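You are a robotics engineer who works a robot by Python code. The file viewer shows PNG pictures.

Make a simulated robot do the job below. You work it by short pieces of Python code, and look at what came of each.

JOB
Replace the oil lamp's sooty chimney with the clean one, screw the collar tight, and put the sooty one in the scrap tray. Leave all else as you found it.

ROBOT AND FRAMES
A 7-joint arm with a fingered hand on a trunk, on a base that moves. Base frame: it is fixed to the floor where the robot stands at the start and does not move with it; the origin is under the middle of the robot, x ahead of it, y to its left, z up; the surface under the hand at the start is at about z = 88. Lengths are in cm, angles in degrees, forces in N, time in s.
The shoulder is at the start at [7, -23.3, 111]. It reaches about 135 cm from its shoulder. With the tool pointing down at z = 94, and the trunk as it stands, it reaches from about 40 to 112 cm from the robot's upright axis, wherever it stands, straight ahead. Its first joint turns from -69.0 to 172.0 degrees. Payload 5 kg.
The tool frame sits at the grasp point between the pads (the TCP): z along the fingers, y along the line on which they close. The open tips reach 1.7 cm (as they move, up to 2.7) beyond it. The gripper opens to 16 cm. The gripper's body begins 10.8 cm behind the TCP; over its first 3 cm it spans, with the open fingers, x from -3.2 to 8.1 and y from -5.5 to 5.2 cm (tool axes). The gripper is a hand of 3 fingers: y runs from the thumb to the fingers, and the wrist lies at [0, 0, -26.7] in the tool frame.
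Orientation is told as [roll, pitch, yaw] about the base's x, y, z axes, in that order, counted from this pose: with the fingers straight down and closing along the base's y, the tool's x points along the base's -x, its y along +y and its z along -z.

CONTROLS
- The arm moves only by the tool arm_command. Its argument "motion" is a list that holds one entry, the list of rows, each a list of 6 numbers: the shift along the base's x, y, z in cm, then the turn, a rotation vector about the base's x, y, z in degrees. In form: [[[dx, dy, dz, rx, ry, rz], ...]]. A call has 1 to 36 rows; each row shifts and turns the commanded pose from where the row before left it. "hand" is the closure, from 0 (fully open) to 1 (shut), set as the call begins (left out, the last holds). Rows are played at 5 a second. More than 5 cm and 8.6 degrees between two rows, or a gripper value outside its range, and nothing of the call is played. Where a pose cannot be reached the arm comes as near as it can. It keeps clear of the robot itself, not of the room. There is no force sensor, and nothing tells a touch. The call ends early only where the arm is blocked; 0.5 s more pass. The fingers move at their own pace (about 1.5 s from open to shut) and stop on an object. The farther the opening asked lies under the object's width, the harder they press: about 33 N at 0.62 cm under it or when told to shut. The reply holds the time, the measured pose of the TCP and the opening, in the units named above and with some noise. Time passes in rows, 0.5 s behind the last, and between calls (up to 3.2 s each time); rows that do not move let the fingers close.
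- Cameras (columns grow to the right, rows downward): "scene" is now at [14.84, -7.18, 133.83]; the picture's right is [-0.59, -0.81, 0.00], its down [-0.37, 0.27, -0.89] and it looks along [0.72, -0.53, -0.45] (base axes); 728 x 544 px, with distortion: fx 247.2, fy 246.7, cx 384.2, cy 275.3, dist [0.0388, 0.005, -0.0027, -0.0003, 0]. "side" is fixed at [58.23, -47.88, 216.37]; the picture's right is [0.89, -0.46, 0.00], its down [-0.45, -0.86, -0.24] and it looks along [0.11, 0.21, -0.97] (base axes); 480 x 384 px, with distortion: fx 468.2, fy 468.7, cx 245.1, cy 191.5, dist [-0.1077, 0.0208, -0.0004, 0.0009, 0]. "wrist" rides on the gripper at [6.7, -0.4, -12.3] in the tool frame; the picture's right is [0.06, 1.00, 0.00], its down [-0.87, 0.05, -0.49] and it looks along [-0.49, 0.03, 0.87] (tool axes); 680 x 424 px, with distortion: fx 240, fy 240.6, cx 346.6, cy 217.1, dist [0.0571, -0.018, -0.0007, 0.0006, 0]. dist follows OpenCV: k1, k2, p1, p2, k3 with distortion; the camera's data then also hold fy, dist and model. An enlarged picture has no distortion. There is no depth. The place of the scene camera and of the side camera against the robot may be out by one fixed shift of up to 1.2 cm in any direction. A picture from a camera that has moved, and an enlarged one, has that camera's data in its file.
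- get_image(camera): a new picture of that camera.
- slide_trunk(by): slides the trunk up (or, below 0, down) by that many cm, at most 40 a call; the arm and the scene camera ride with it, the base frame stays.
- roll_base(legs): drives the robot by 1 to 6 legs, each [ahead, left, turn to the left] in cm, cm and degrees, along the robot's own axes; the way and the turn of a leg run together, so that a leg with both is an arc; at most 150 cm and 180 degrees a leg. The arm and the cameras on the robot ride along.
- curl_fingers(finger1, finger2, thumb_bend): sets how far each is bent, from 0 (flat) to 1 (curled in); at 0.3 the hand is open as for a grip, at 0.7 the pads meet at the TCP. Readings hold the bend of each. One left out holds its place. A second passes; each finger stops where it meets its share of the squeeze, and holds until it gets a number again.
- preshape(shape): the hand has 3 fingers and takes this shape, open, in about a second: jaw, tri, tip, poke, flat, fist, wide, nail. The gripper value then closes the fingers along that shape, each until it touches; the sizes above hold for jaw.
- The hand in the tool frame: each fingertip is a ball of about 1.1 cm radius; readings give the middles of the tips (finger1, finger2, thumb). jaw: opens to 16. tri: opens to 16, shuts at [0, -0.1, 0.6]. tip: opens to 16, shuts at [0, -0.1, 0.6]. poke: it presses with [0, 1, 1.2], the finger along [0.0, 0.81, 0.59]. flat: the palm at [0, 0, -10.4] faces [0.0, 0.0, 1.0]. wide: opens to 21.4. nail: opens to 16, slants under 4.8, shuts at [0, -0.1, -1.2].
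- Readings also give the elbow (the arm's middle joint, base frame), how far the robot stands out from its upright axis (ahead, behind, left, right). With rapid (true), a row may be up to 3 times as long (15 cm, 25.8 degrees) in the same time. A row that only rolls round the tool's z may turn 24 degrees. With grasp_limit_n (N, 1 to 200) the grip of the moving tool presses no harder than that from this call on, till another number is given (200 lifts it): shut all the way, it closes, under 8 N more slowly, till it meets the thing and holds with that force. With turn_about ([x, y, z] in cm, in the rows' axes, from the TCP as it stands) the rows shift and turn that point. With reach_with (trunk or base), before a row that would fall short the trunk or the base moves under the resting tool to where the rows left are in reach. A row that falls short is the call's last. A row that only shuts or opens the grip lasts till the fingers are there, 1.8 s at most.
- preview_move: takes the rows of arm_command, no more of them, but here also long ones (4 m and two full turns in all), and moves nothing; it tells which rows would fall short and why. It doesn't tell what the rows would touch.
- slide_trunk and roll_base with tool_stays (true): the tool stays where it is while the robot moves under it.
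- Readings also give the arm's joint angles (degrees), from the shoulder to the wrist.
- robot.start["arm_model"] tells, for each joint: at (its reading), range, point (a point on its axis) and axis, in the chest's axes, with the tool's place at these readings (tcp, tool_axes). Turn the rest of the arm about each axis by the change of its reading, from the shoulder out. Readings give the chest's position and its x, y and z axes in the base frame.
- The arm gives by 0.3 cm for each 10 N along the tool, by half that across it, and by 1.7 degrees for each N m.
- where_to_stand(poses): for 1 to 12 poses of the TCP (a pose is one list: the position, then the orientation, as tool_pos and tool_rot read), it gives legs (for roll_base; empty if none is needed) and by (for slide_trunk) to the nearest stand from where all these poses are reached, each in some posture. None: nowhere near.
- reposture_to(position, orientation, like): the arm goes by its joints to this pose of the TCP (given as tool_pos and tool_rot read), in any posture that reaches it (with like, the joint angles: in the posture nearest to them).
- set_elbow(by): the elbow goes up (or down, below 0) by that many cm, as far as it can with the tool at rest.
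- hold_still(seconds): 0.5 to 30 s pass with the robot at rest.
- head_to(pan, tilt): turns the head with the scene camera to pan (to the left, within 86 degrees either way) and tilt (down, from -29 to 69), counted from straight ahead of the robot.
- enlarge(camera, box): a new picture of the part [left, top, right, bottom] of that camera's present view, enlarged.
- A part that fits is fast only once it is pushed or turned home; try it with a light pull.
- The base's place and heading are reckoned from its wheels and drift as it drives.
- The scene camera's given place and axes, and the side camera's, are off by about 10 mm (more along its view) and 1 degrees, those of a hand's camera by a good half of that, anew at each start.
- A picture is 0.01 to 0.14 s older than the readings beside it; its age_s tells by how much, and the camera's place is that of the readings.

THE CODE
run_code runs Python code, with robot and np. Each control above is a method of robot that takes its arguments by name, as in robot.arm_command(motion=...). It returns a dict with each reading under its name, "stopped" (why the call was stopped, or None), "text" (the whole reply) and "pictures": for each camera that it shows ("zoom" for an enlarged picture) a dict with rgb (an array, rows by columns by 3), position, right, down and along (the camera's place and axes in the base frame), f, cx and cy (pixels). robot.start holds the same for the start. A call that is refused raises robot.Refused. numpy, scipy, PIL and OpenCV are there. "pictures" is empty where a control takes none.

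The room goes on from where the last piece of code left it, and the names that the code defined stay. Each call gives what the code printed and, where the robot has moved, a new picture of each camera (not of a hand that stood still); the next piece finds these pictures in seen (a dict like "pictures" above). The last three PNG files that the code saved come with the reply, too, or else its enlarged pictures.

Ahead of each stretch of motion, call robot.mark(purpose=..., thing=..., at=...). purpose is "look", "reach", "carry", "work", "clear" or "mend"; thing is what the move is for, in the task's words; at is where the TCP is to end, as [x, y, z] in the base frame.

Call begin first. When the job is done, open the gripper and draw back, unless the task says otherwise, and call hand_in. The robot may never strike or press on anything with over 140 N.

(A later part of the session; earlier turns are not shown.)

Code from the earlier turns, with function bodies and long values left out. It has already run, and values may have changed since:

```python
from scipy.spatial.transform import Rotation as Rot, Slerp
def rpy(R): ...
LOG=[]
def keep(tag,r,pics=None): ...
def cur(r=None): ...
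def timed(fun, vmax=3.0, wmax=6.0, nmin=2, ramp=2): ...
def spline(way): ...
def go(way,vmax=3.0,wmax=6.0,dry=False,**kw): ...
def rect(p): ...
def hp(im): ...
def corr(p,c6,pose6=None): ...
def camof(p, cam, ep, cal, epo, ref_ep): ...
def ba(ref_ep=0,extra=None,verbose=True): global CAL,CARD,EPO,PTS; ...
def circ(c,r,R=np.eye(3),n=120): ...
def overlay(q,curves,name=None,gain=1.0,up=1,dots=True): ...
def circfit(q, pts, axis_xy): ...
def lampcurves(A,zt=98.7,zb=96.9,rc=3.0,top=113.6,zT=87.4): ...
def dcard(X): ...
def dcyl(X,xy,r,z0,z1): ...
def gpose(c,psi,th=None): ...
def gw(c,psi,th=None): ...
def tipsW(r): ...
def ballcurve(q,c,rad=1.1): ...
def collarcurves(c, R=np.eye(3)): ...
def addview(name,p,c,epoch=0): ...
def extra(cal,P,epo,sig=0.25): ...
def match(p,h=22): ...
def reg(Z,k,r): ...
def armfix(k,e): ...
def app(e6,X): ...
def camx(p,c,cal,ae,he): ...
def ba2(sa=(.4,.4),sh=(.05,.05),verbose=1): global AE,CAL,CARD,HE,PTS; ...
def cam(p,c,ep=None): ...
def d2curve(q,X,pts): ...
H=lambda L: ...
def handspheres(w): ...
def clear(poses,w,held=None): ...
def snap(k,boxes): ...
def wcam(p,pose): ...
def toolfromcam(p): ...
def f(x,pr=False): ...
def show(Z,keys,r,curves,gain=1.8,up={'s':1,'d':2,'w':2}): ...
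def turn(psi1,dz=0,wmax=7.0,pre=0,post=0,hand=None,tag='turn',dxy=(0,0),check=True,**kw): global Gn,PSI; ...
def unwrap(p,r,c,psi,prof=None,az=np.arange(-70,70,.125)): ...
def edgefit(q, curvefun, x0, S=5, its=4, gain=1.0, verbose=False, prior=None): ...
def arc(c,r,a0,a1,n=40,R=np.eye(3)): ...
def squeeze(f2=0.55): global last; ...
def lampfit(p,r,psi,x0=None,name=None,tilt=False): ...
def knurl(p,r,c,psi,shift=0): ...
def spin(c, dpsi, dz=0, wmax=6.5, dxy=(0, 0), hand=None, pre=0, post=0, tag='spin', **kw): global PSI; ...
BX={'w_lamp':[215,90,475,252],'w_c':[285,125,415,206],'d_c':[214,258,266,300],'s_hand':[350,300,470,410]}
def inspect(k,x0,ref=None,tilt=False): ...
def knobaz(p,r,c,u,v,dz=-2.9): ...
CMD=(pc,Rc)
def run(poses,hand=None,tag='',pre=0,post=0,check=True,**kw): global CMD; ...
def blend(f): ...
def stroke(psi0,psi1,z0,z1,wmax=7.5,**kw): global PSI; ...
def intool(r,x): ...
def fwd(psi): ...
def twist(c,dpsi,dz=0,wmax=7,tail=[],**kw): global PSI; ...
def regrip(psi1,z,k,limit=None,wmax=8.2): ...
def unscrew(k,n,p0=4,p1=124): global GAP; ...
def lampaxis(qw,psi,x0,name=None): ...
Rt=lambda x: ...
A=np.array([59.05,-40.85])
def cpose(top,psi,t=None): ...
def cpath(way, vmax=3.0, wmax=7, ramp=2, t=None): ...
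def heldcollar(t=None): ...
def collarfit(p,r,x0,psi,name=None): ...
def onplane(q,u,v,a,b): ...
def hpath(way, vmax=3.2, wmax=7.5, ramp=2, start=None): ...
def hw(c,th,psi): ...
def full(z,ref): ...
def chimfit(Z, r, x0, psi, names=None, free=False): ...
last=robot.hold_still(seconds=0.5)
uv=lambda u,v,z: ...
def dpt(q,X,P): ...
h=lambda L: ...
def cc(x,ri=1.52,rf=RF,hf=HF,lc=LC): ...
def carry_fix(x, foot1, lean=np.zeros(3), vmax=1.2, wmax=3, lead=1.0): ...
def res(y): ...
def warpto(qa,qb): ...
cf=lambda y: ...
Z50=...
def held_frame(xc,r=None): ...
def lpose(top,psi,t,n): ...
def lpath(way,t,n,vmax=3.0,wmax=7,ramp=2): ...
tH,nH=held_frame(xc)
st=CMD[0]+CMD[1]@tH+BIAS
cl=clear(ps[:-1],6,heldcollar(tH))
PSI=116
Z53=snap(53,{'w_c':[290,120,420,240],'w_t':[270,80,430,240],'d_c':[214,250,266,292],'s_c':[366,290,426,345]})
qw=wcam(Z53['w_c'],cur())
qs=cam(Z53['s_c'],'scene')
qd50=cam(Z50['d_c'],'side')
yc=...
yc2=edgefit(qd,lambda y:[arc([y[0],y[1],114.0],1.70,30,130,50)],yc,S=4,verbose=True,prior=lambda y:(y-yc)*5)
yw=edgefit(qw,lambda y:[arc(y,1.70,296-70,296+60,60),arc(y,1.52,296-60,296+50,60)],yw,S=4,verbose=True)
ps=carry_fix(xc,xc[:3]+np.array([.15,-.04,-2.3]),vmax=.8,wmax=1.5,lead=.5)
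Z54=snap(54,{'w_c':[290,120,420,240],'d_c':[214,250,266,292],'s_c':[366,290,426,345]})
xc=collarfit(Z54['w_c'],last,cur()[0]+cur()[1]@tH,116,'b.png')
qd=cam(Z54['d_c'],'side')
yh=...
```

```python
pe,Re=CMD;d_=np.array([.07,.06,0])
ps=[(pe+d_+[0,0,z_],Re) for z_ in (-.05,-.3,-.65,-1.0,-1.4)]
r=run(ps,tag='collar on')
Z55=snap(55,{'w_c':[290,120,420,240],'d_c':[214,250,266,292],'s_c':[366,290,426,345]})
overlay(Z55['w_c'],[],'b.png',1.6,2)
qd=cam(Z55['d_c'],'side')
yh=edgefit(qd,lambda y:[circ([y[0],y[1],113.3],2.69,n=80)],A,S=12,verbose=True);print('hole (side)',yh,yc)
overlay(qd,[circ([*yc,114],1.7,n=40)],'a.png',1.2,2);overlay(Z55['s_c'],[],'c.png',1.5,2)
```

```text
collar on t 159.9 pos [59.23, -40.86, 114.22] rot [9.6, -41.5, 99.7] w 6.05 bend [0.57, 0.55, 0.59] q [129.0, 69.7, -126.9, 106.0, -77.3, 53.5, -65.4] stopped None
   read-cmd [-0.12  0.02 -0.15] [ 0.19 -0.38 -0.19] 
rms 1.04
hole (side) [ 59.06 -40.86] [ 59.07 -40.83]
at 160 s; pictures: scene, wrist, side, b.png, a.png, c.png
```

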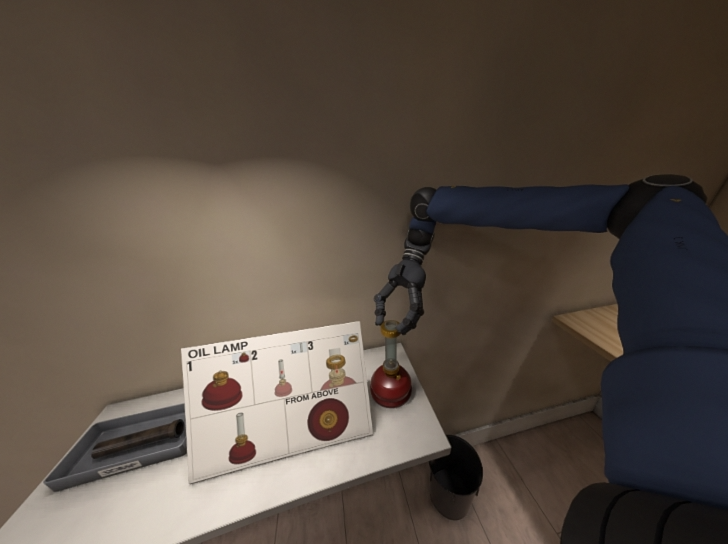

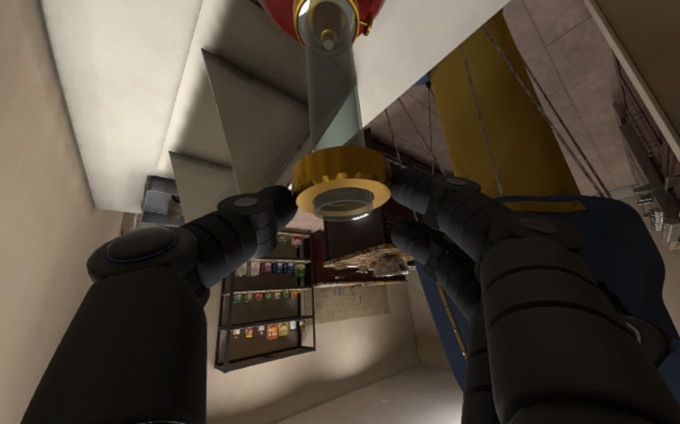

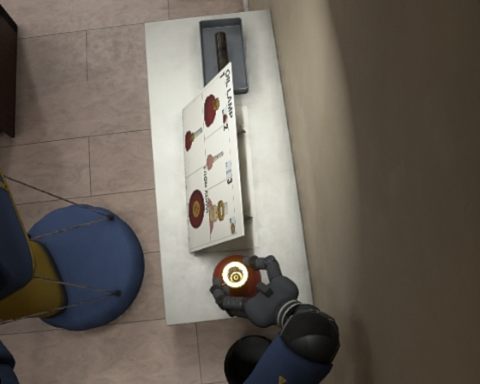

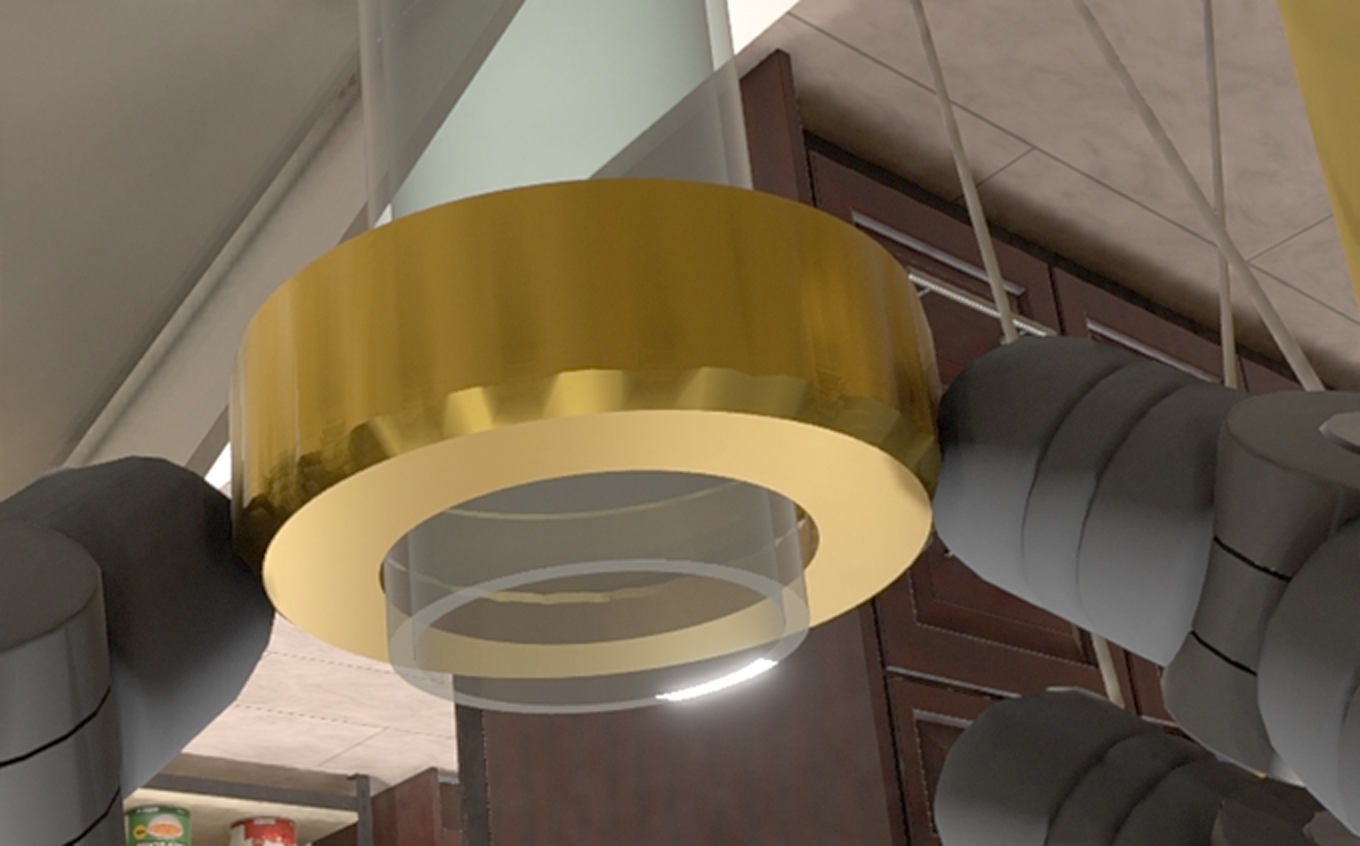

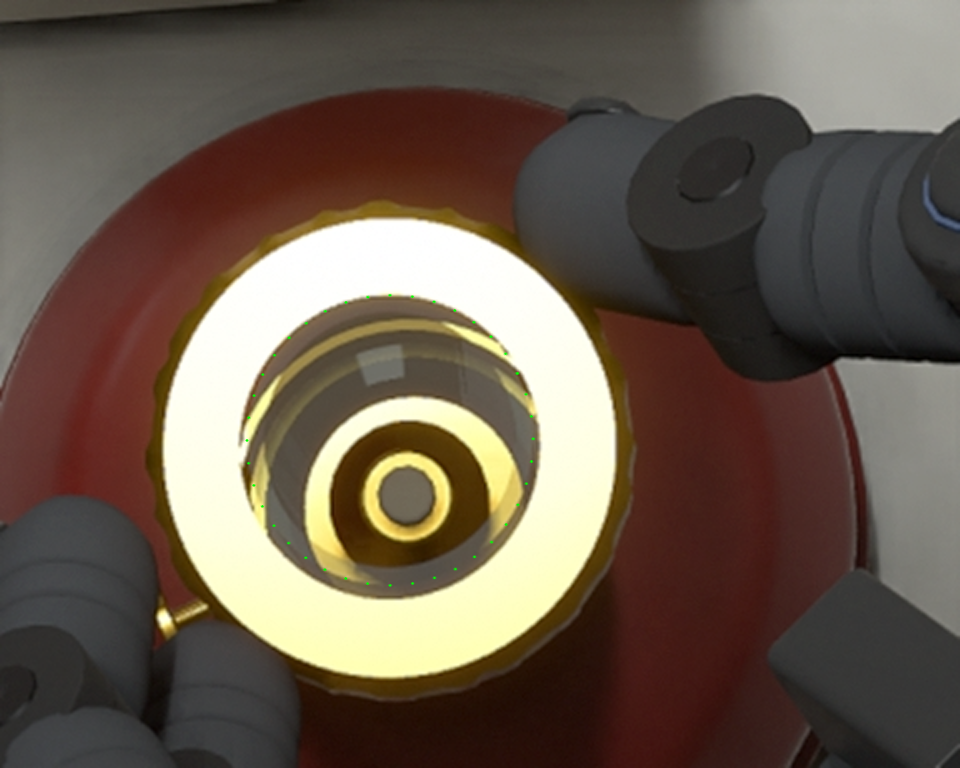

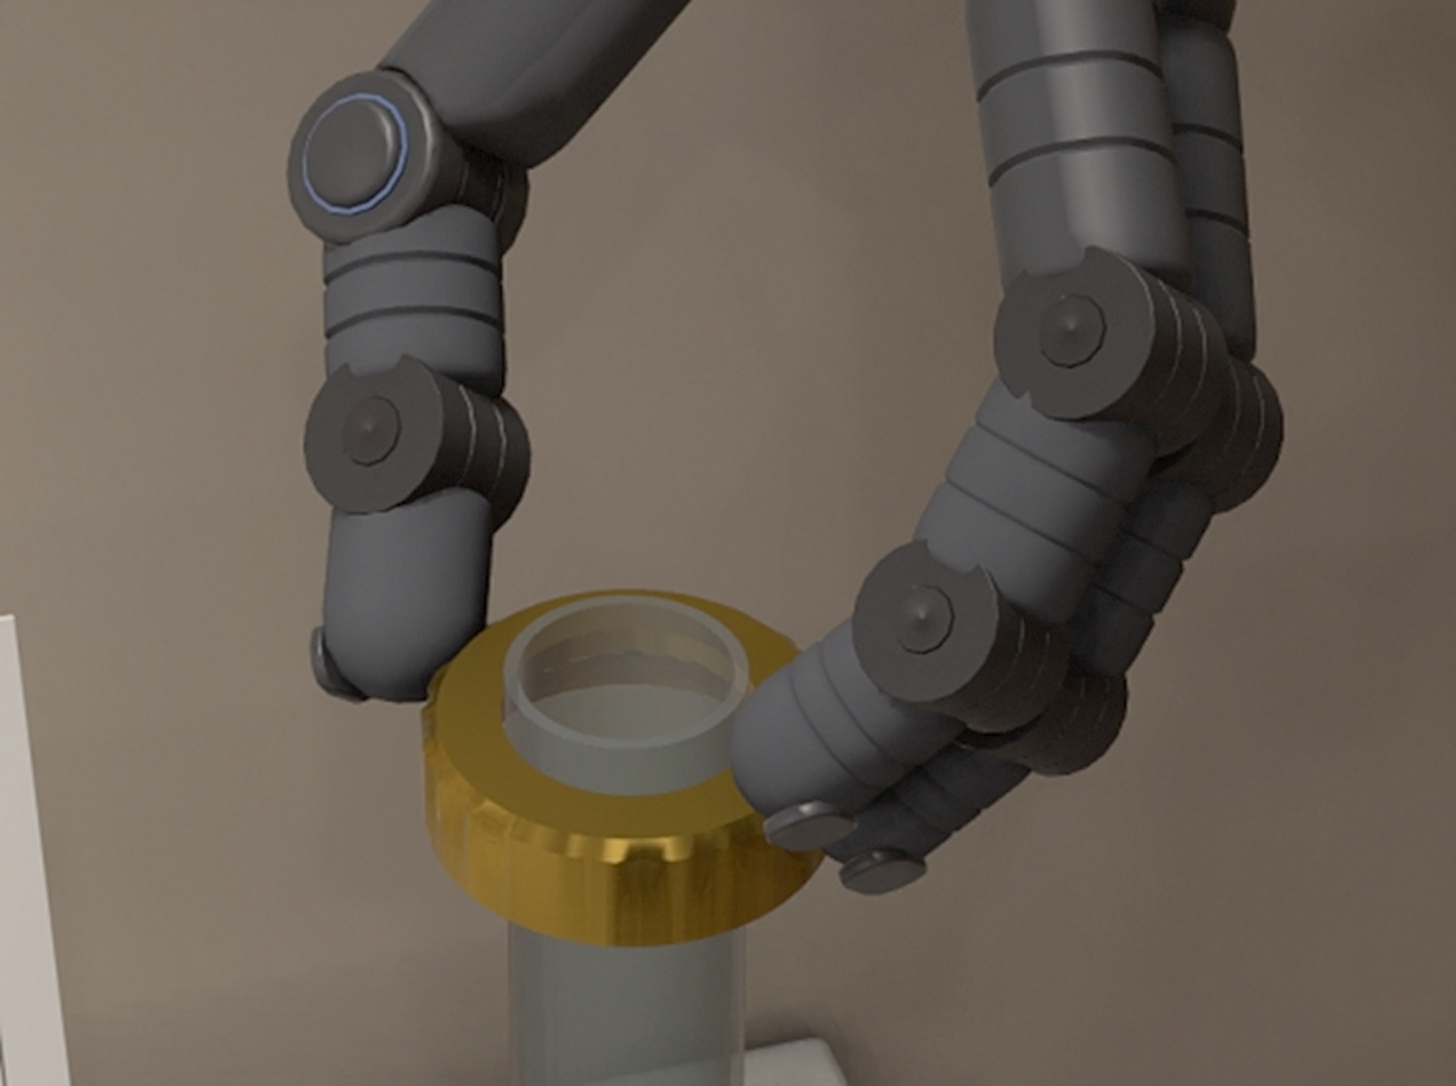

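```python
pe,Re=CMD
ps=timed(lambda s:(pe+np.array([0,0.02,-12.1])*s,Re),1.5,5,ramp=2);print(len(ps),clear(ps,6))
r=run(ps,tag='collar down')
Z56=snap(56,dict(BX,s_c=[366,320,426,385]))
x,g=lampfit(Z56['w_lamp'],last,116,cur()[0]+cur()[1]@tH,'b.png',tilt=True)
qd=cam(Z56['d_c'],'side')
yh=edgefit(qd,lambda y:[circ([y[0],y[1],101.15],2.69,n=80)],A,S=12,verbose=True);print('collar (side)',yh,A)
overlay(qd,[circ([*A,99],2.45,n=40),circ([*A,100.6],.4,n=20),circ([*yc,114],1.7,n=40)],'a.png',1.2,2);overlay(Z56['s_c'],[],'c.png',1.5,2)
```

```text
11 {'card': (4.0, 0), 'wall': (1.7, 10), 'chim': (1.1, 1), 'collar': (0.9, 10), 'body': (4.8, 10), 'knob': (3.0, 10), 'clean': (59.1, 10), 'table': (12.0, 10)}
collar down t 162.5 pos [59.45, -40.92, 102.01] rot [9.5, -41.5, 99.8] w 6.07 bend [0.57, 0.55, 0.59] q [116.9, 70.4, -126.5, 105.5, -68.4, 46.8, -66.4] stopped None
   read-cmd [ 0.1  -0.06 -0.26] [ 0.21 -0.45 -0.15] 
rms 0.43
rms 0.68
116 [ 59.39 -40.95 101.29  -0.23  -0.89] top-neck 4.085
rms 1.05
collar (side) [ 59.11 -40.79] [ 59.05 -40.85]
at 163 s; pictures: scene, wrist, side, b.png, a.png, c.png
```

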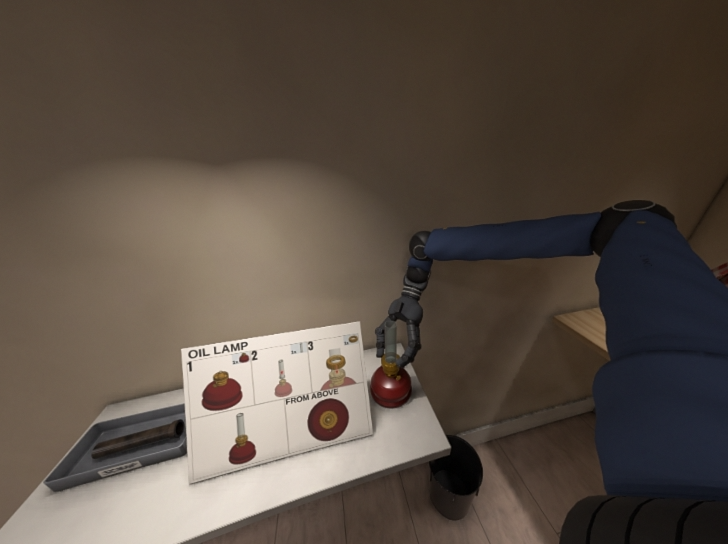

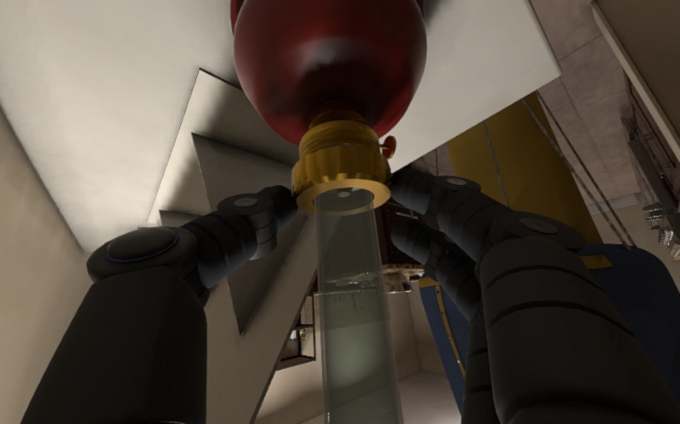

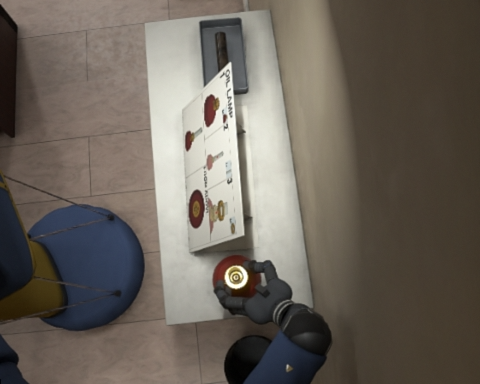

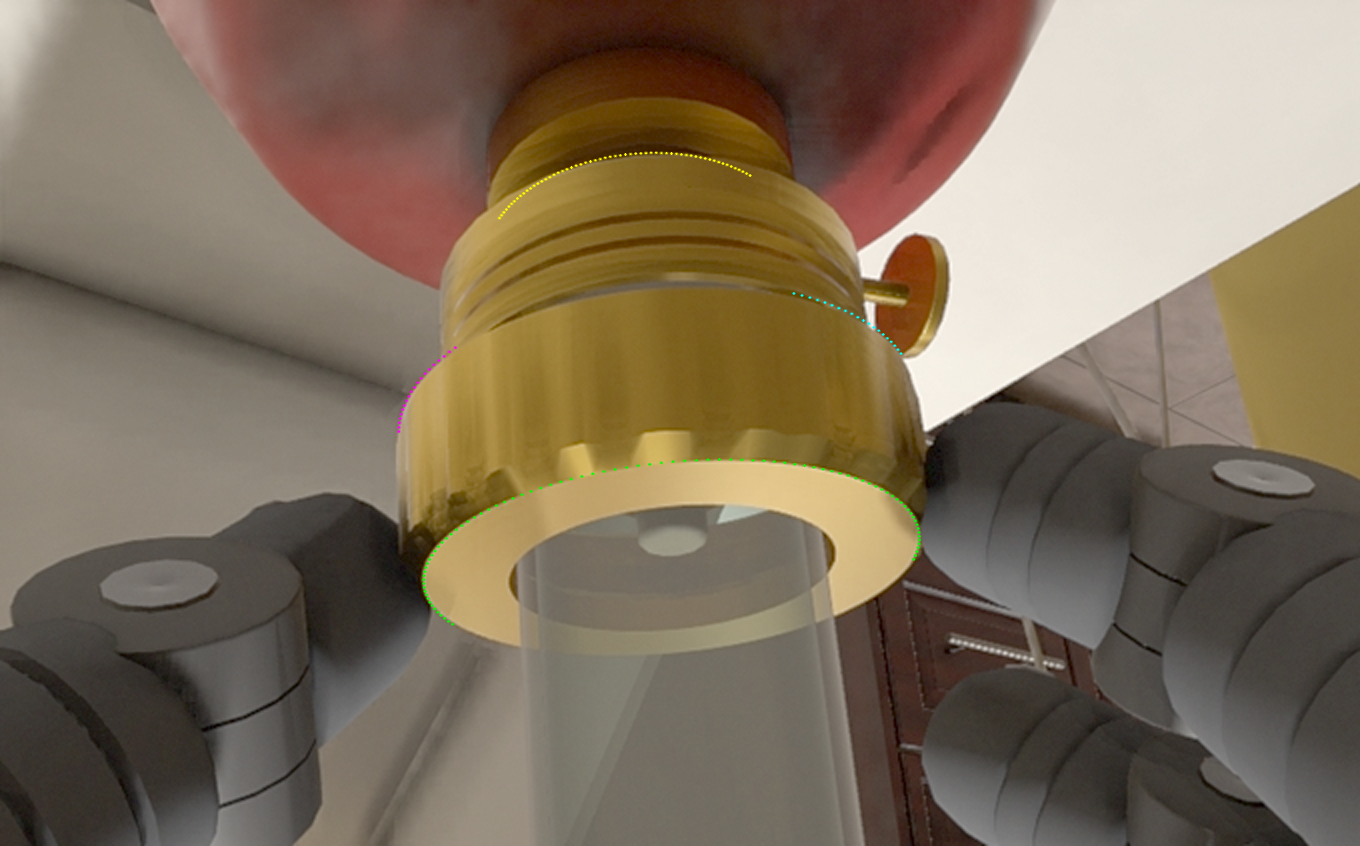

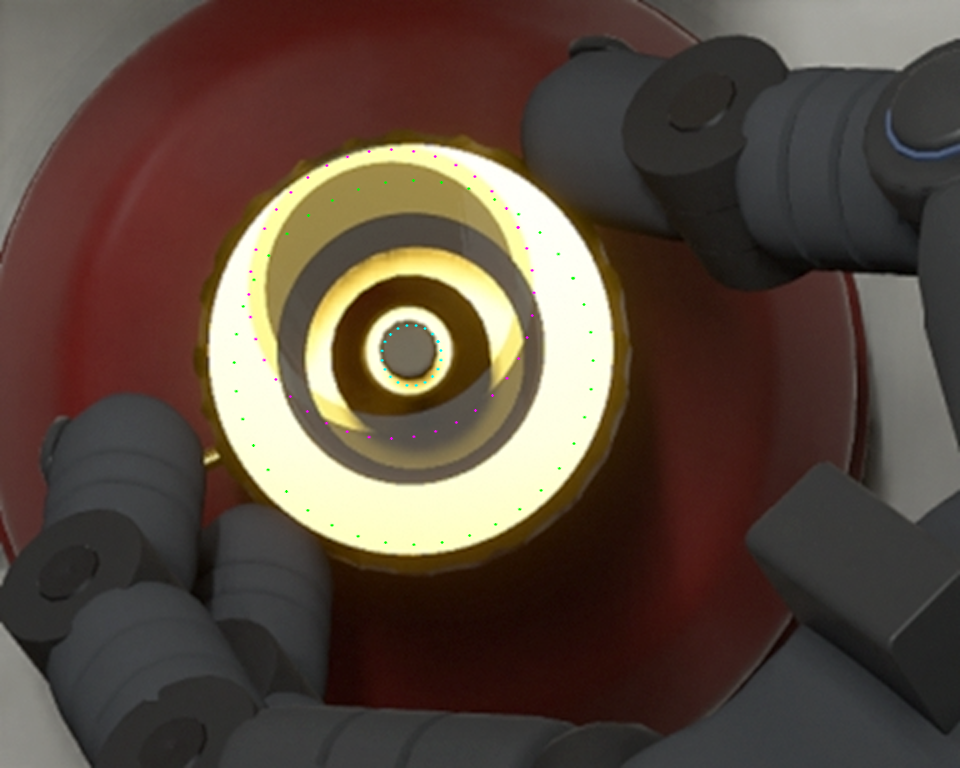

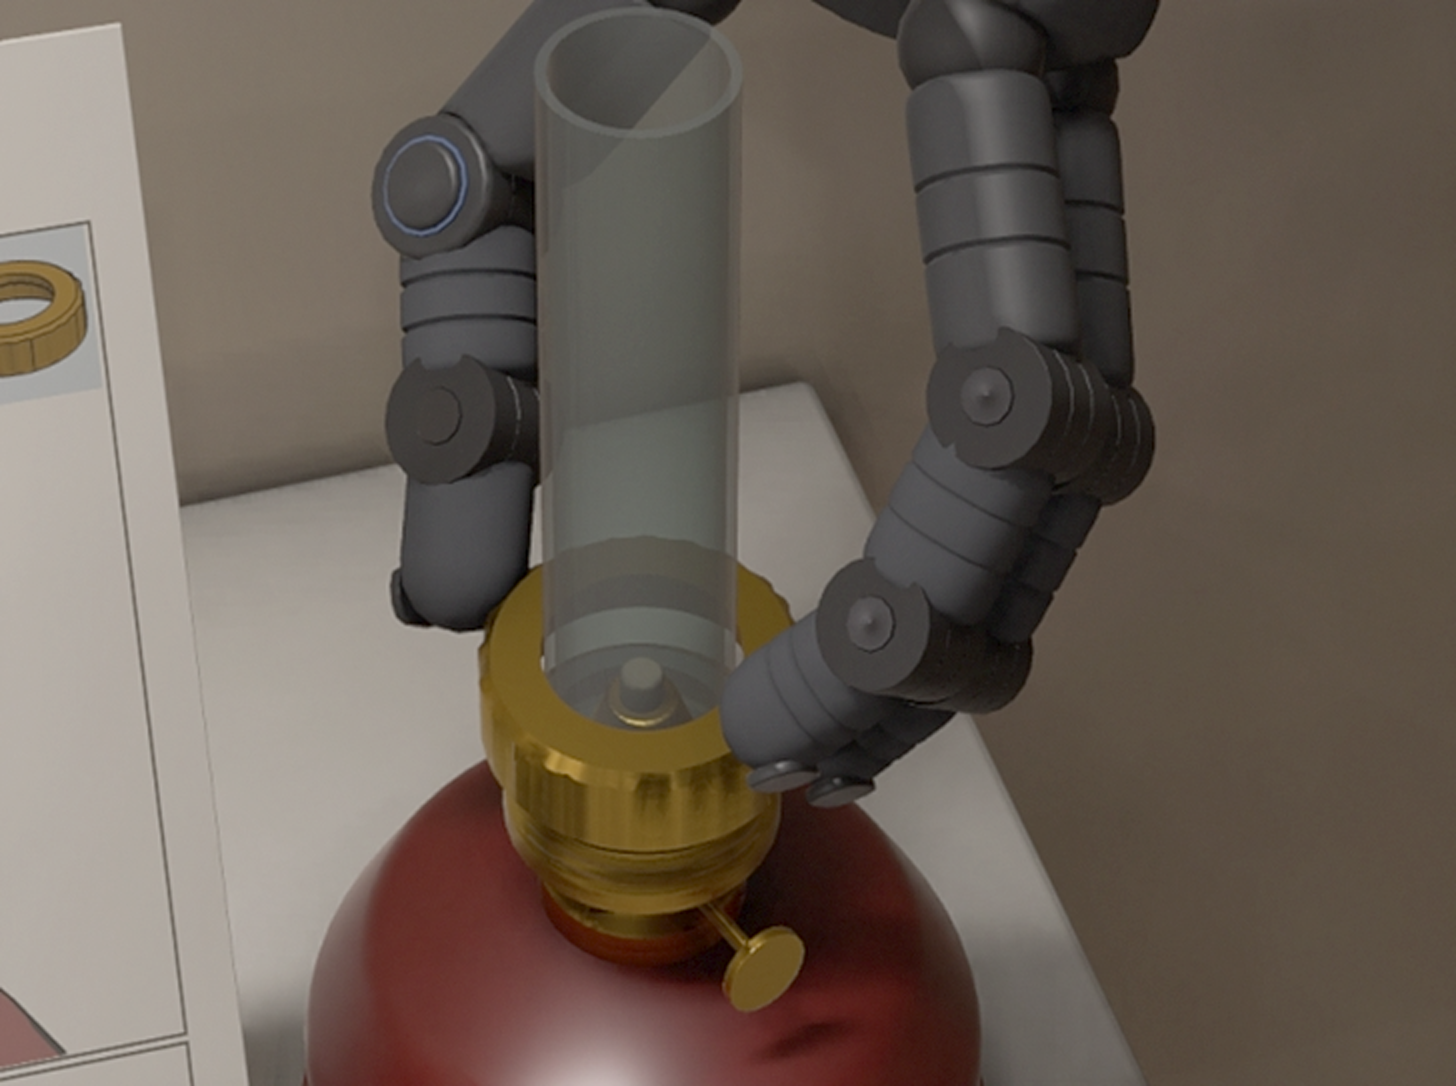

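```python
GAP=5.05
x,g=lampfit(Z56['w_lamp'],last,116,x,'a.png',tilt=True)
x2,g2=lampfit(Z56['w_lamp'],last,116,x,None,tilt=False)
print(intool(last,x), CMD[0]+CMD[1]@intool(last,x))
for d in LOG:
    if 84<d['time']<106: print(d['tag'],d['time'],d['tool_pos'],d['tool_rot'],d['grip_width'],d['fingertips'])
```

```text
rms 0.37
rms 1.23
116 [ 59.39 -40.95 101.29  -0.23  -0.9 ] top-neck 4.814
rms 0.48
rms 0.5
116 [ 59.4  -40.97 101.33] top-neck 4.862
[ 0.49 -0.02  0.53] [ 59.28 -40.9  101.55]
back 84.5 [59.12, -41.26, 100.63] [9.1, -36.5, -12.0] 7.32 [[1.47, 4.65, 0.69], [-1.51, 4.75, 0.63], [0.02, -4.95, 0.5]]
squeeze 85.8 [59.1, -41.26, 100.67] [9.2, -36.2, -12.1] 6.0 [[1.55, 4.06, 0.85], [-1.47, 4.09, 0.64], [0.05, -3.22, 0.82]]
unscrew7 90.5 [59.59, -40.45, 100.97] [8.9, -36.5, 108.3] 6.03 [[1.43, 3.98, 0.83], [-1.47, 4.09, 0.64], [0.05, -3.22, 0.82]]
back 94.5 [59.28, -41.27, 100.6] [9.3, -36.3, -11.9] 7.41 [[1.46, 4.81, 0.67], [-1.52, 4.7, 0.63], [0.03, -4.91, 0.48]]
squeeze 95.7 [59.22, -41.34, 100.68] [9.2, -36.1, -11.7] 6.0 [[1.54, 4.0, 0.83], [-1.42, 4.09, 0.53], [-0.04, -3.26, 0.68]]
unscrew8 100.6 [59.28, -40.43, 101.03] [9.4, -36.3, 107.7] 6.0 [[1.5, 4.14, 0.77], [-1.42, 4.09, 0.53], [-0.02, -3.11, 0.73]]
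centre 102.0 [59.79, -40.36, 101.2] [9.4, -36.3, 107.7] 6.01 [[1.5, 4.14, 0.77], [-1.42, 4.09, 0.53], [-0.01, -3.11, 0.65]]
lift collar 105.4 [59.82, -40.27, 118.06] [9.4, -36.3, 107.7] 5.98 [[1.48, 4.2, 0.93], [-1.42, 4.09, 0.53], [-0.01, -3.11, 0.65]]
at 163 s; pictures: a.png
```

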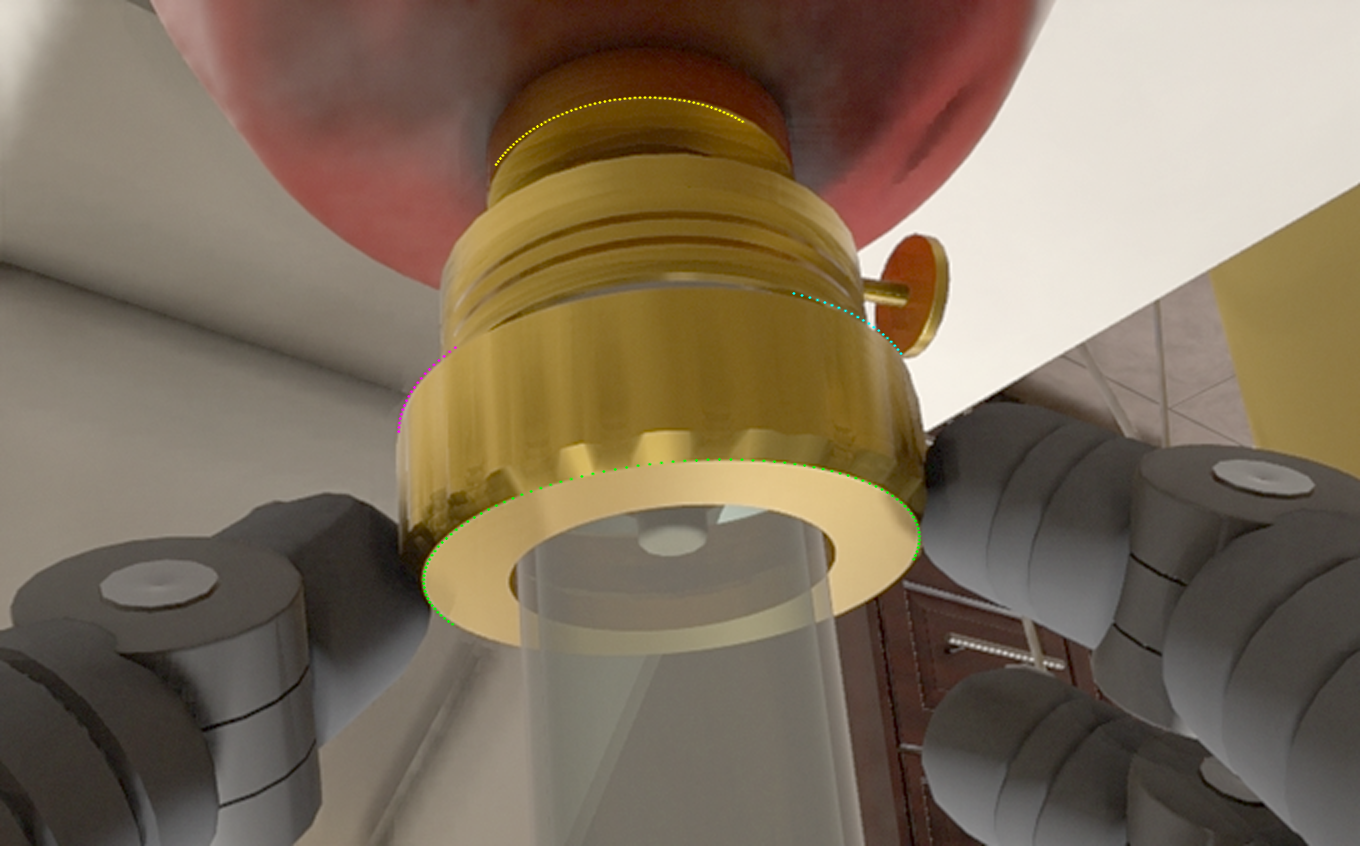

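```python
pe,Re=CMD;d_=np.array([-.06,.03,0])
ps=[(pe+d_+[0,0,z_],Re) for z_ in (-.25,-.6,-.85)]
r=run(ps,tag='collar set')
GAP=4.12
Z57=snap(57,dict(BX,s_c=[372,345,412,385]))
x,g=lampfit(Z57['w_lamp'],last,116,cur()[0]+cur()[1]@tH,'b.png',tilt=True);print(intool(last,x))
x2,g2=lampfit(Z57['w_lamp'],last,116,x,None,tilt=False)
qd=cam(Z57['d_c'],'side')
yh=edgefit(qd,lambda y:[circ([y[0],y[1],100.3],2.69,n=80)],A,S=12,verbose=True);print('collar (side)',yh,A)
overlay(qd,[circ([*A,100.6],.4,n=20)],'a.png',1.2,2);overlay(Z57['s_c'],[],'c.png',1.5,2)
```

```text
collar set t 163.6 pos [59.32, -40.96, 101.3] rot [9.5, -41.5, 99.8] w 6.07 bend [0.57, 0.55, 0.59] q [116.2, 70.5, -126.5, 105.6, -67.8, 46.3, -66.4] stopped None
   read-cmd [ 0.03 -0.13 -0.12] [ 0.21 -0.45 -0.15] 
rms 0.41
rms 0.28
116 [ 59.26 -40.99 100.59   1.04   0.2 ] top-neck 4.171
[ 0.49 -0.03  0.52]
rms 0.31
rms 0.29
116 [ 59.27 -41.03 100.57] top-neck 4.078
rms 1.17
collar (side) [ 59.06 -40.78] [ 59.05 -40.85]
at 164 s; pictures: scene, wrist, side, b.png, a.png, c.png
```

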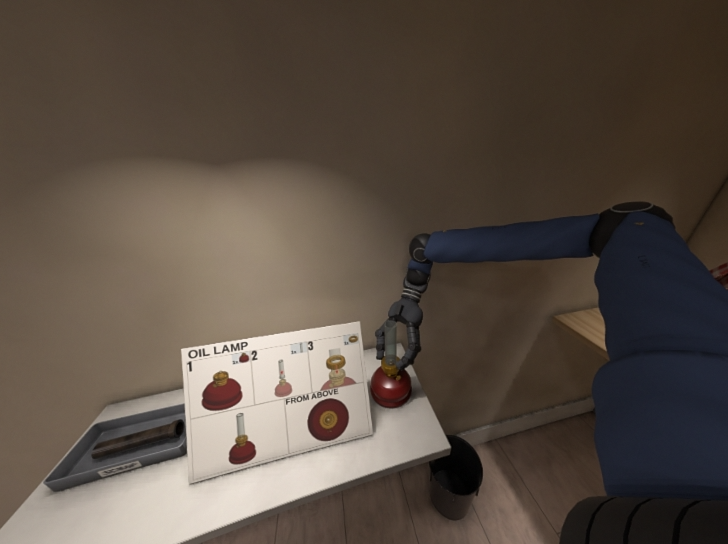

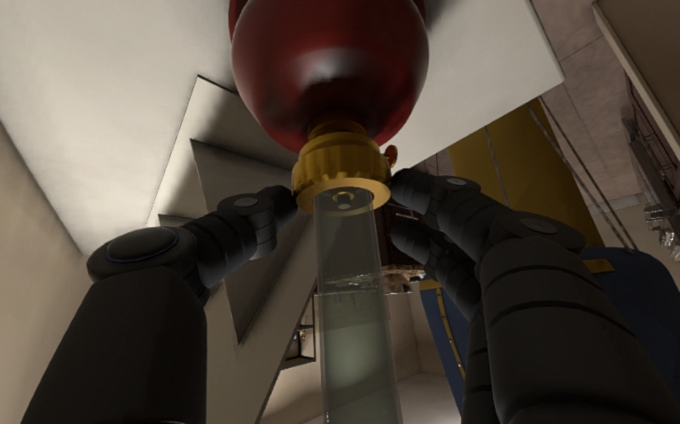

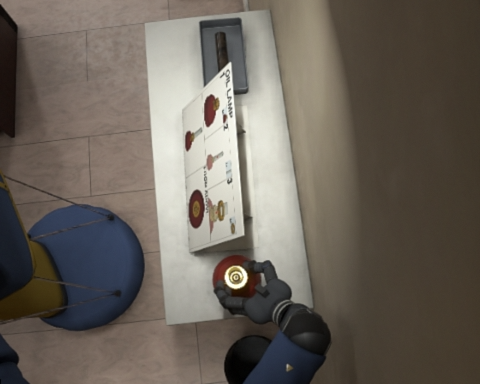

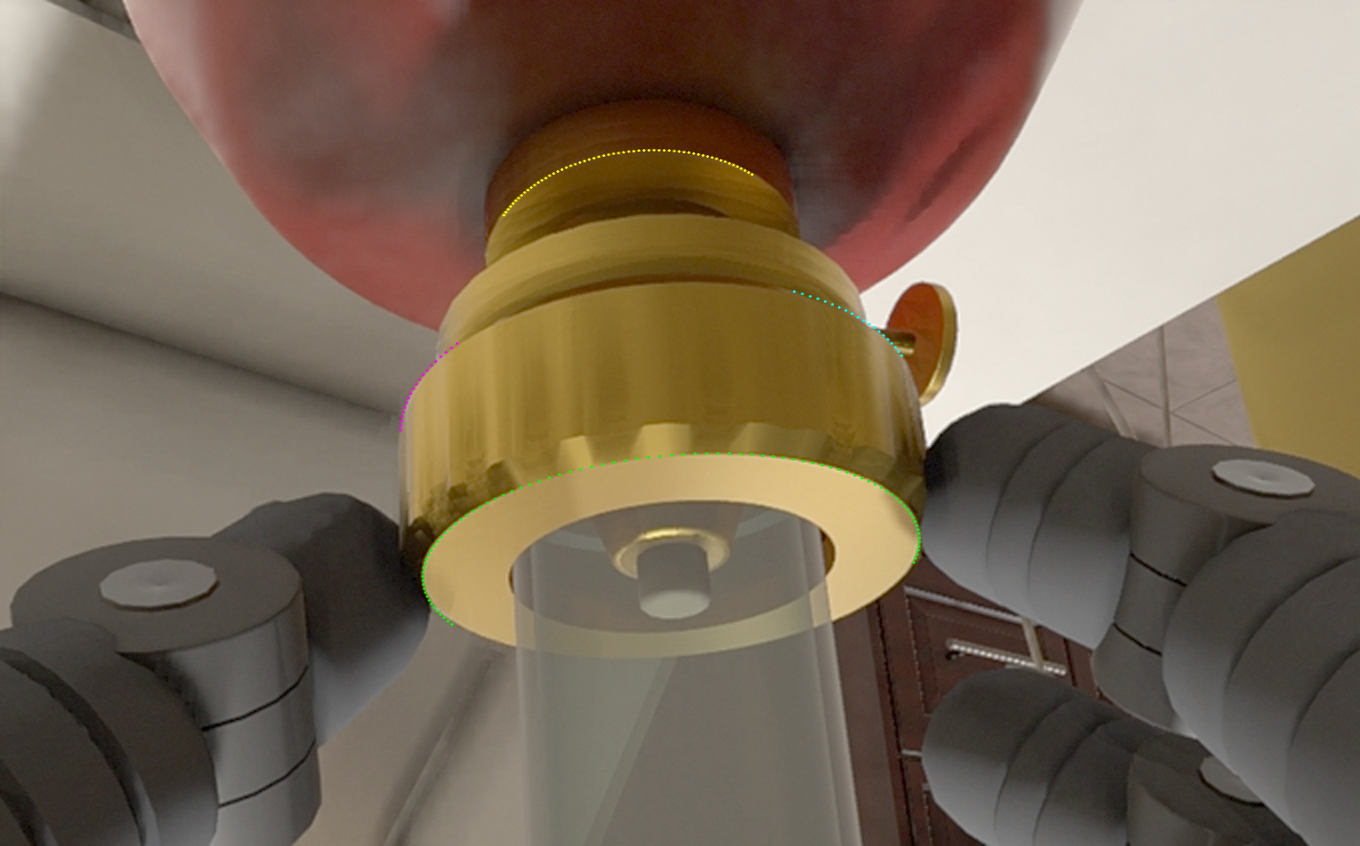

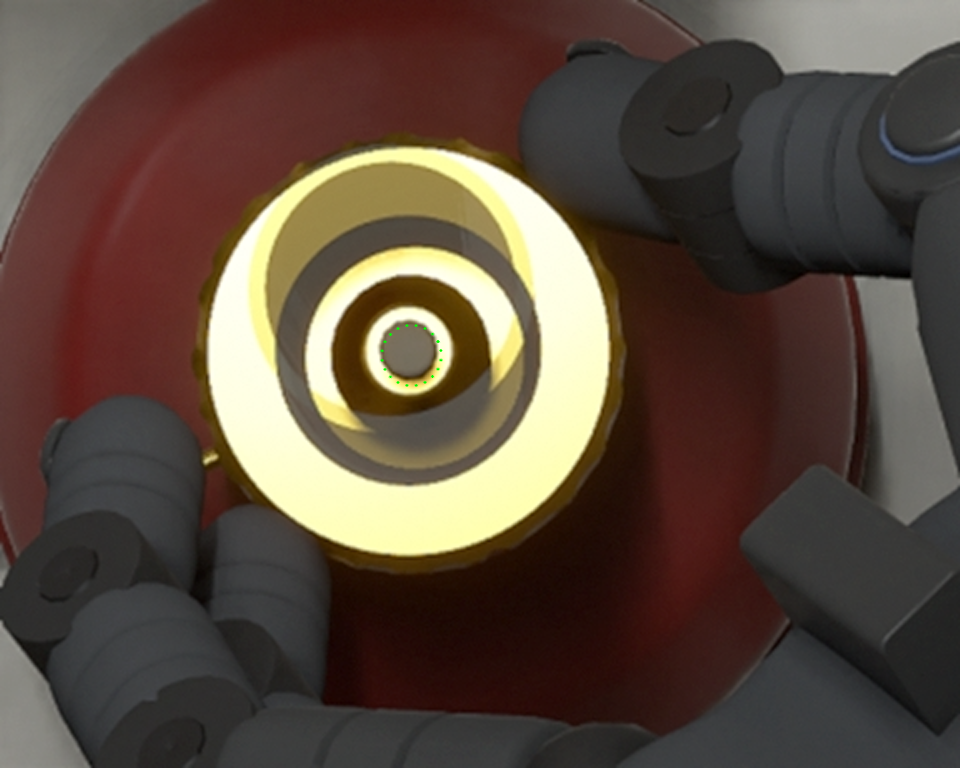

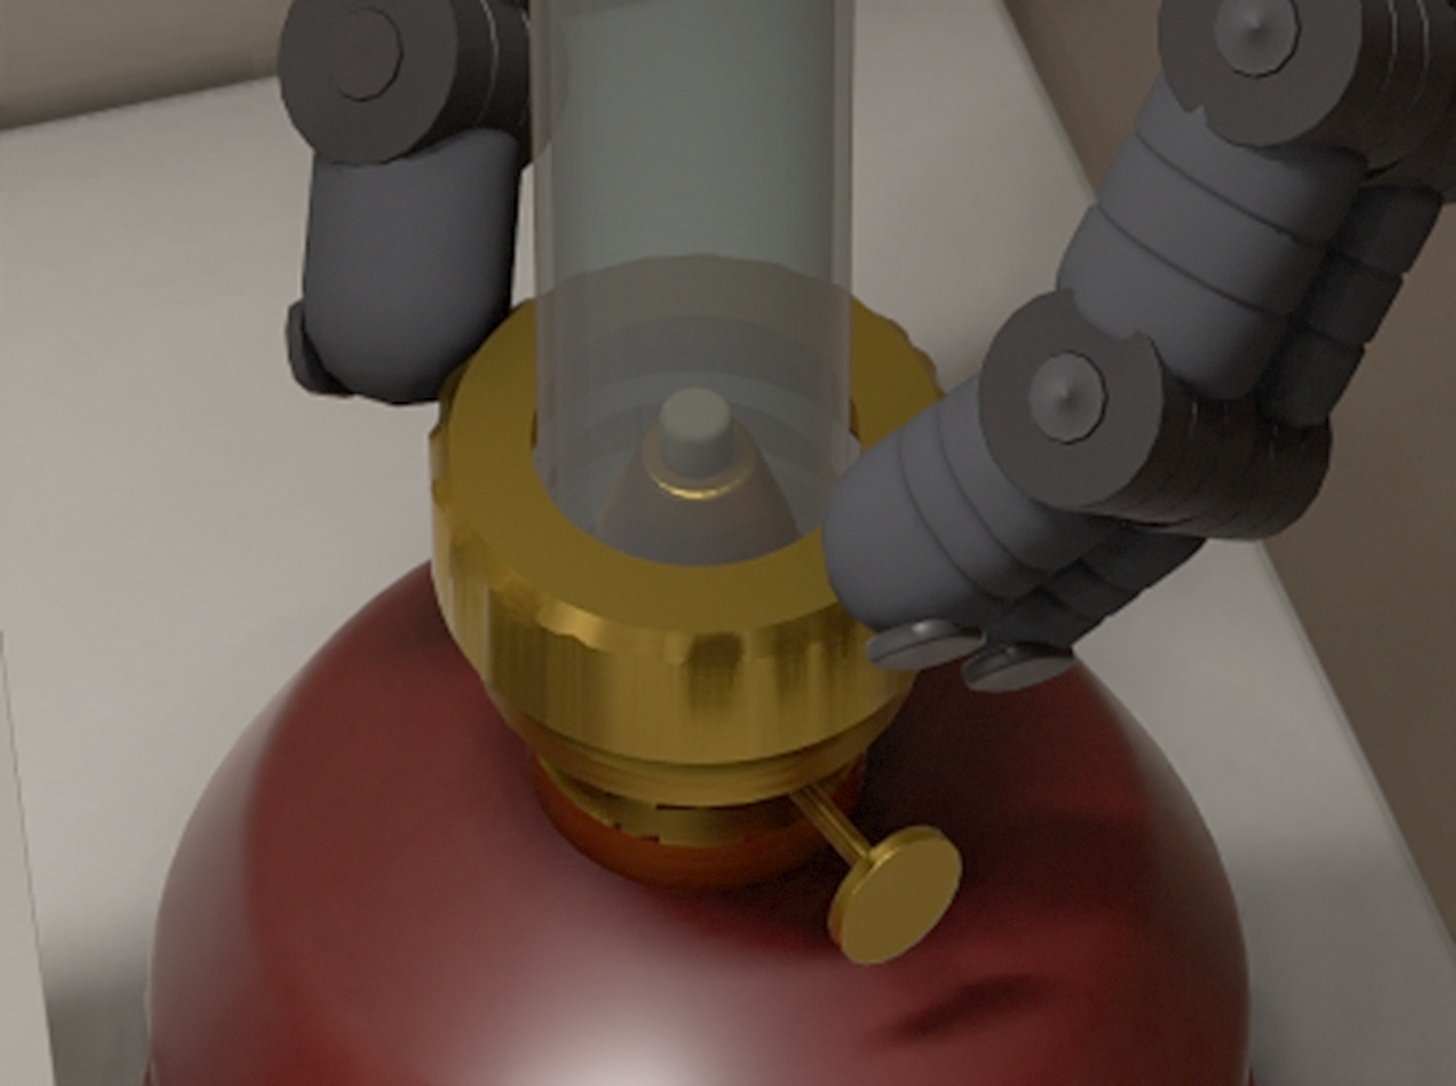

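```python
t=intool(last,x);ax=CMD[0]+CMD[1]@t+.12*fwd(PSI);print('axis',ax)
Q=Rot.from_euler('z',-112,degrees=True).as_matrix();c_=np.array([ax[0],ax[1],CMD[0][2]]);end=(c_+Q@(CMD[0]-c_)+[0,0,-.14],Q@CMD[1])
cl=clear([end],7.4);print(cl);assert cl['card'][0]>.9
robot.mark(purpose='work',thing='collar',at=list(map(float,end[0])))
KN=[];Z,x=inspect(58,x)
twist(ax,-112,dz=-0.14,tag='screw1')
GAP=4.03;Z59,x=inspect(59,[*A,100.3]);print(intool(last,x))
qd=cam(Z59['d_c'],'side');print(edgefit(qd,lambda y:[circ([y[0],y[1],100.2],2.69,n=80)],A,S=12))
```

```text
axis [ 59.18 -40.76 100.71]
{'card': (1.1, 0), 'wall': (17.7, 0), 'chim': (1.9, 0), 'collar': (0.8, 0), 'body': (3.7, 0), 'knob': (4.6, 0), 'clean': (54.9, 0), 'table': (11.0, 0)}
rms 0.25
rms 0.23
116 [ 59.27 -41.02 100.56] top-neck 4.081
screw1 t 167.4 pos [58.95, -40.97, 101.08] rot [10.5, -41.6, -10.1] w 6.03 bend [0.56, 0.55, 0.61] q [107.3, 89.0, -114.5, 144.5, -53.0, -36.2, 48.9] stopped None
   read-cmd [-0.12 -0.13 -0.2 ] [ 0.22 -0.28  2.61] 
   psi 4 [[1.44, 3.79, 0.97], [-1.51, 4.05, 0.58], [0.0, -3.61, 0.8]]
rms 0.2
rms 0.23
4 [ 58.74 -40.73 100.38] top-neck 3.997
[0.65 0.14 0.39]
[ 59.06 -40.78]
at 167 s; pictures: scene, wrist, side, a.png, b.png, c.png
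```

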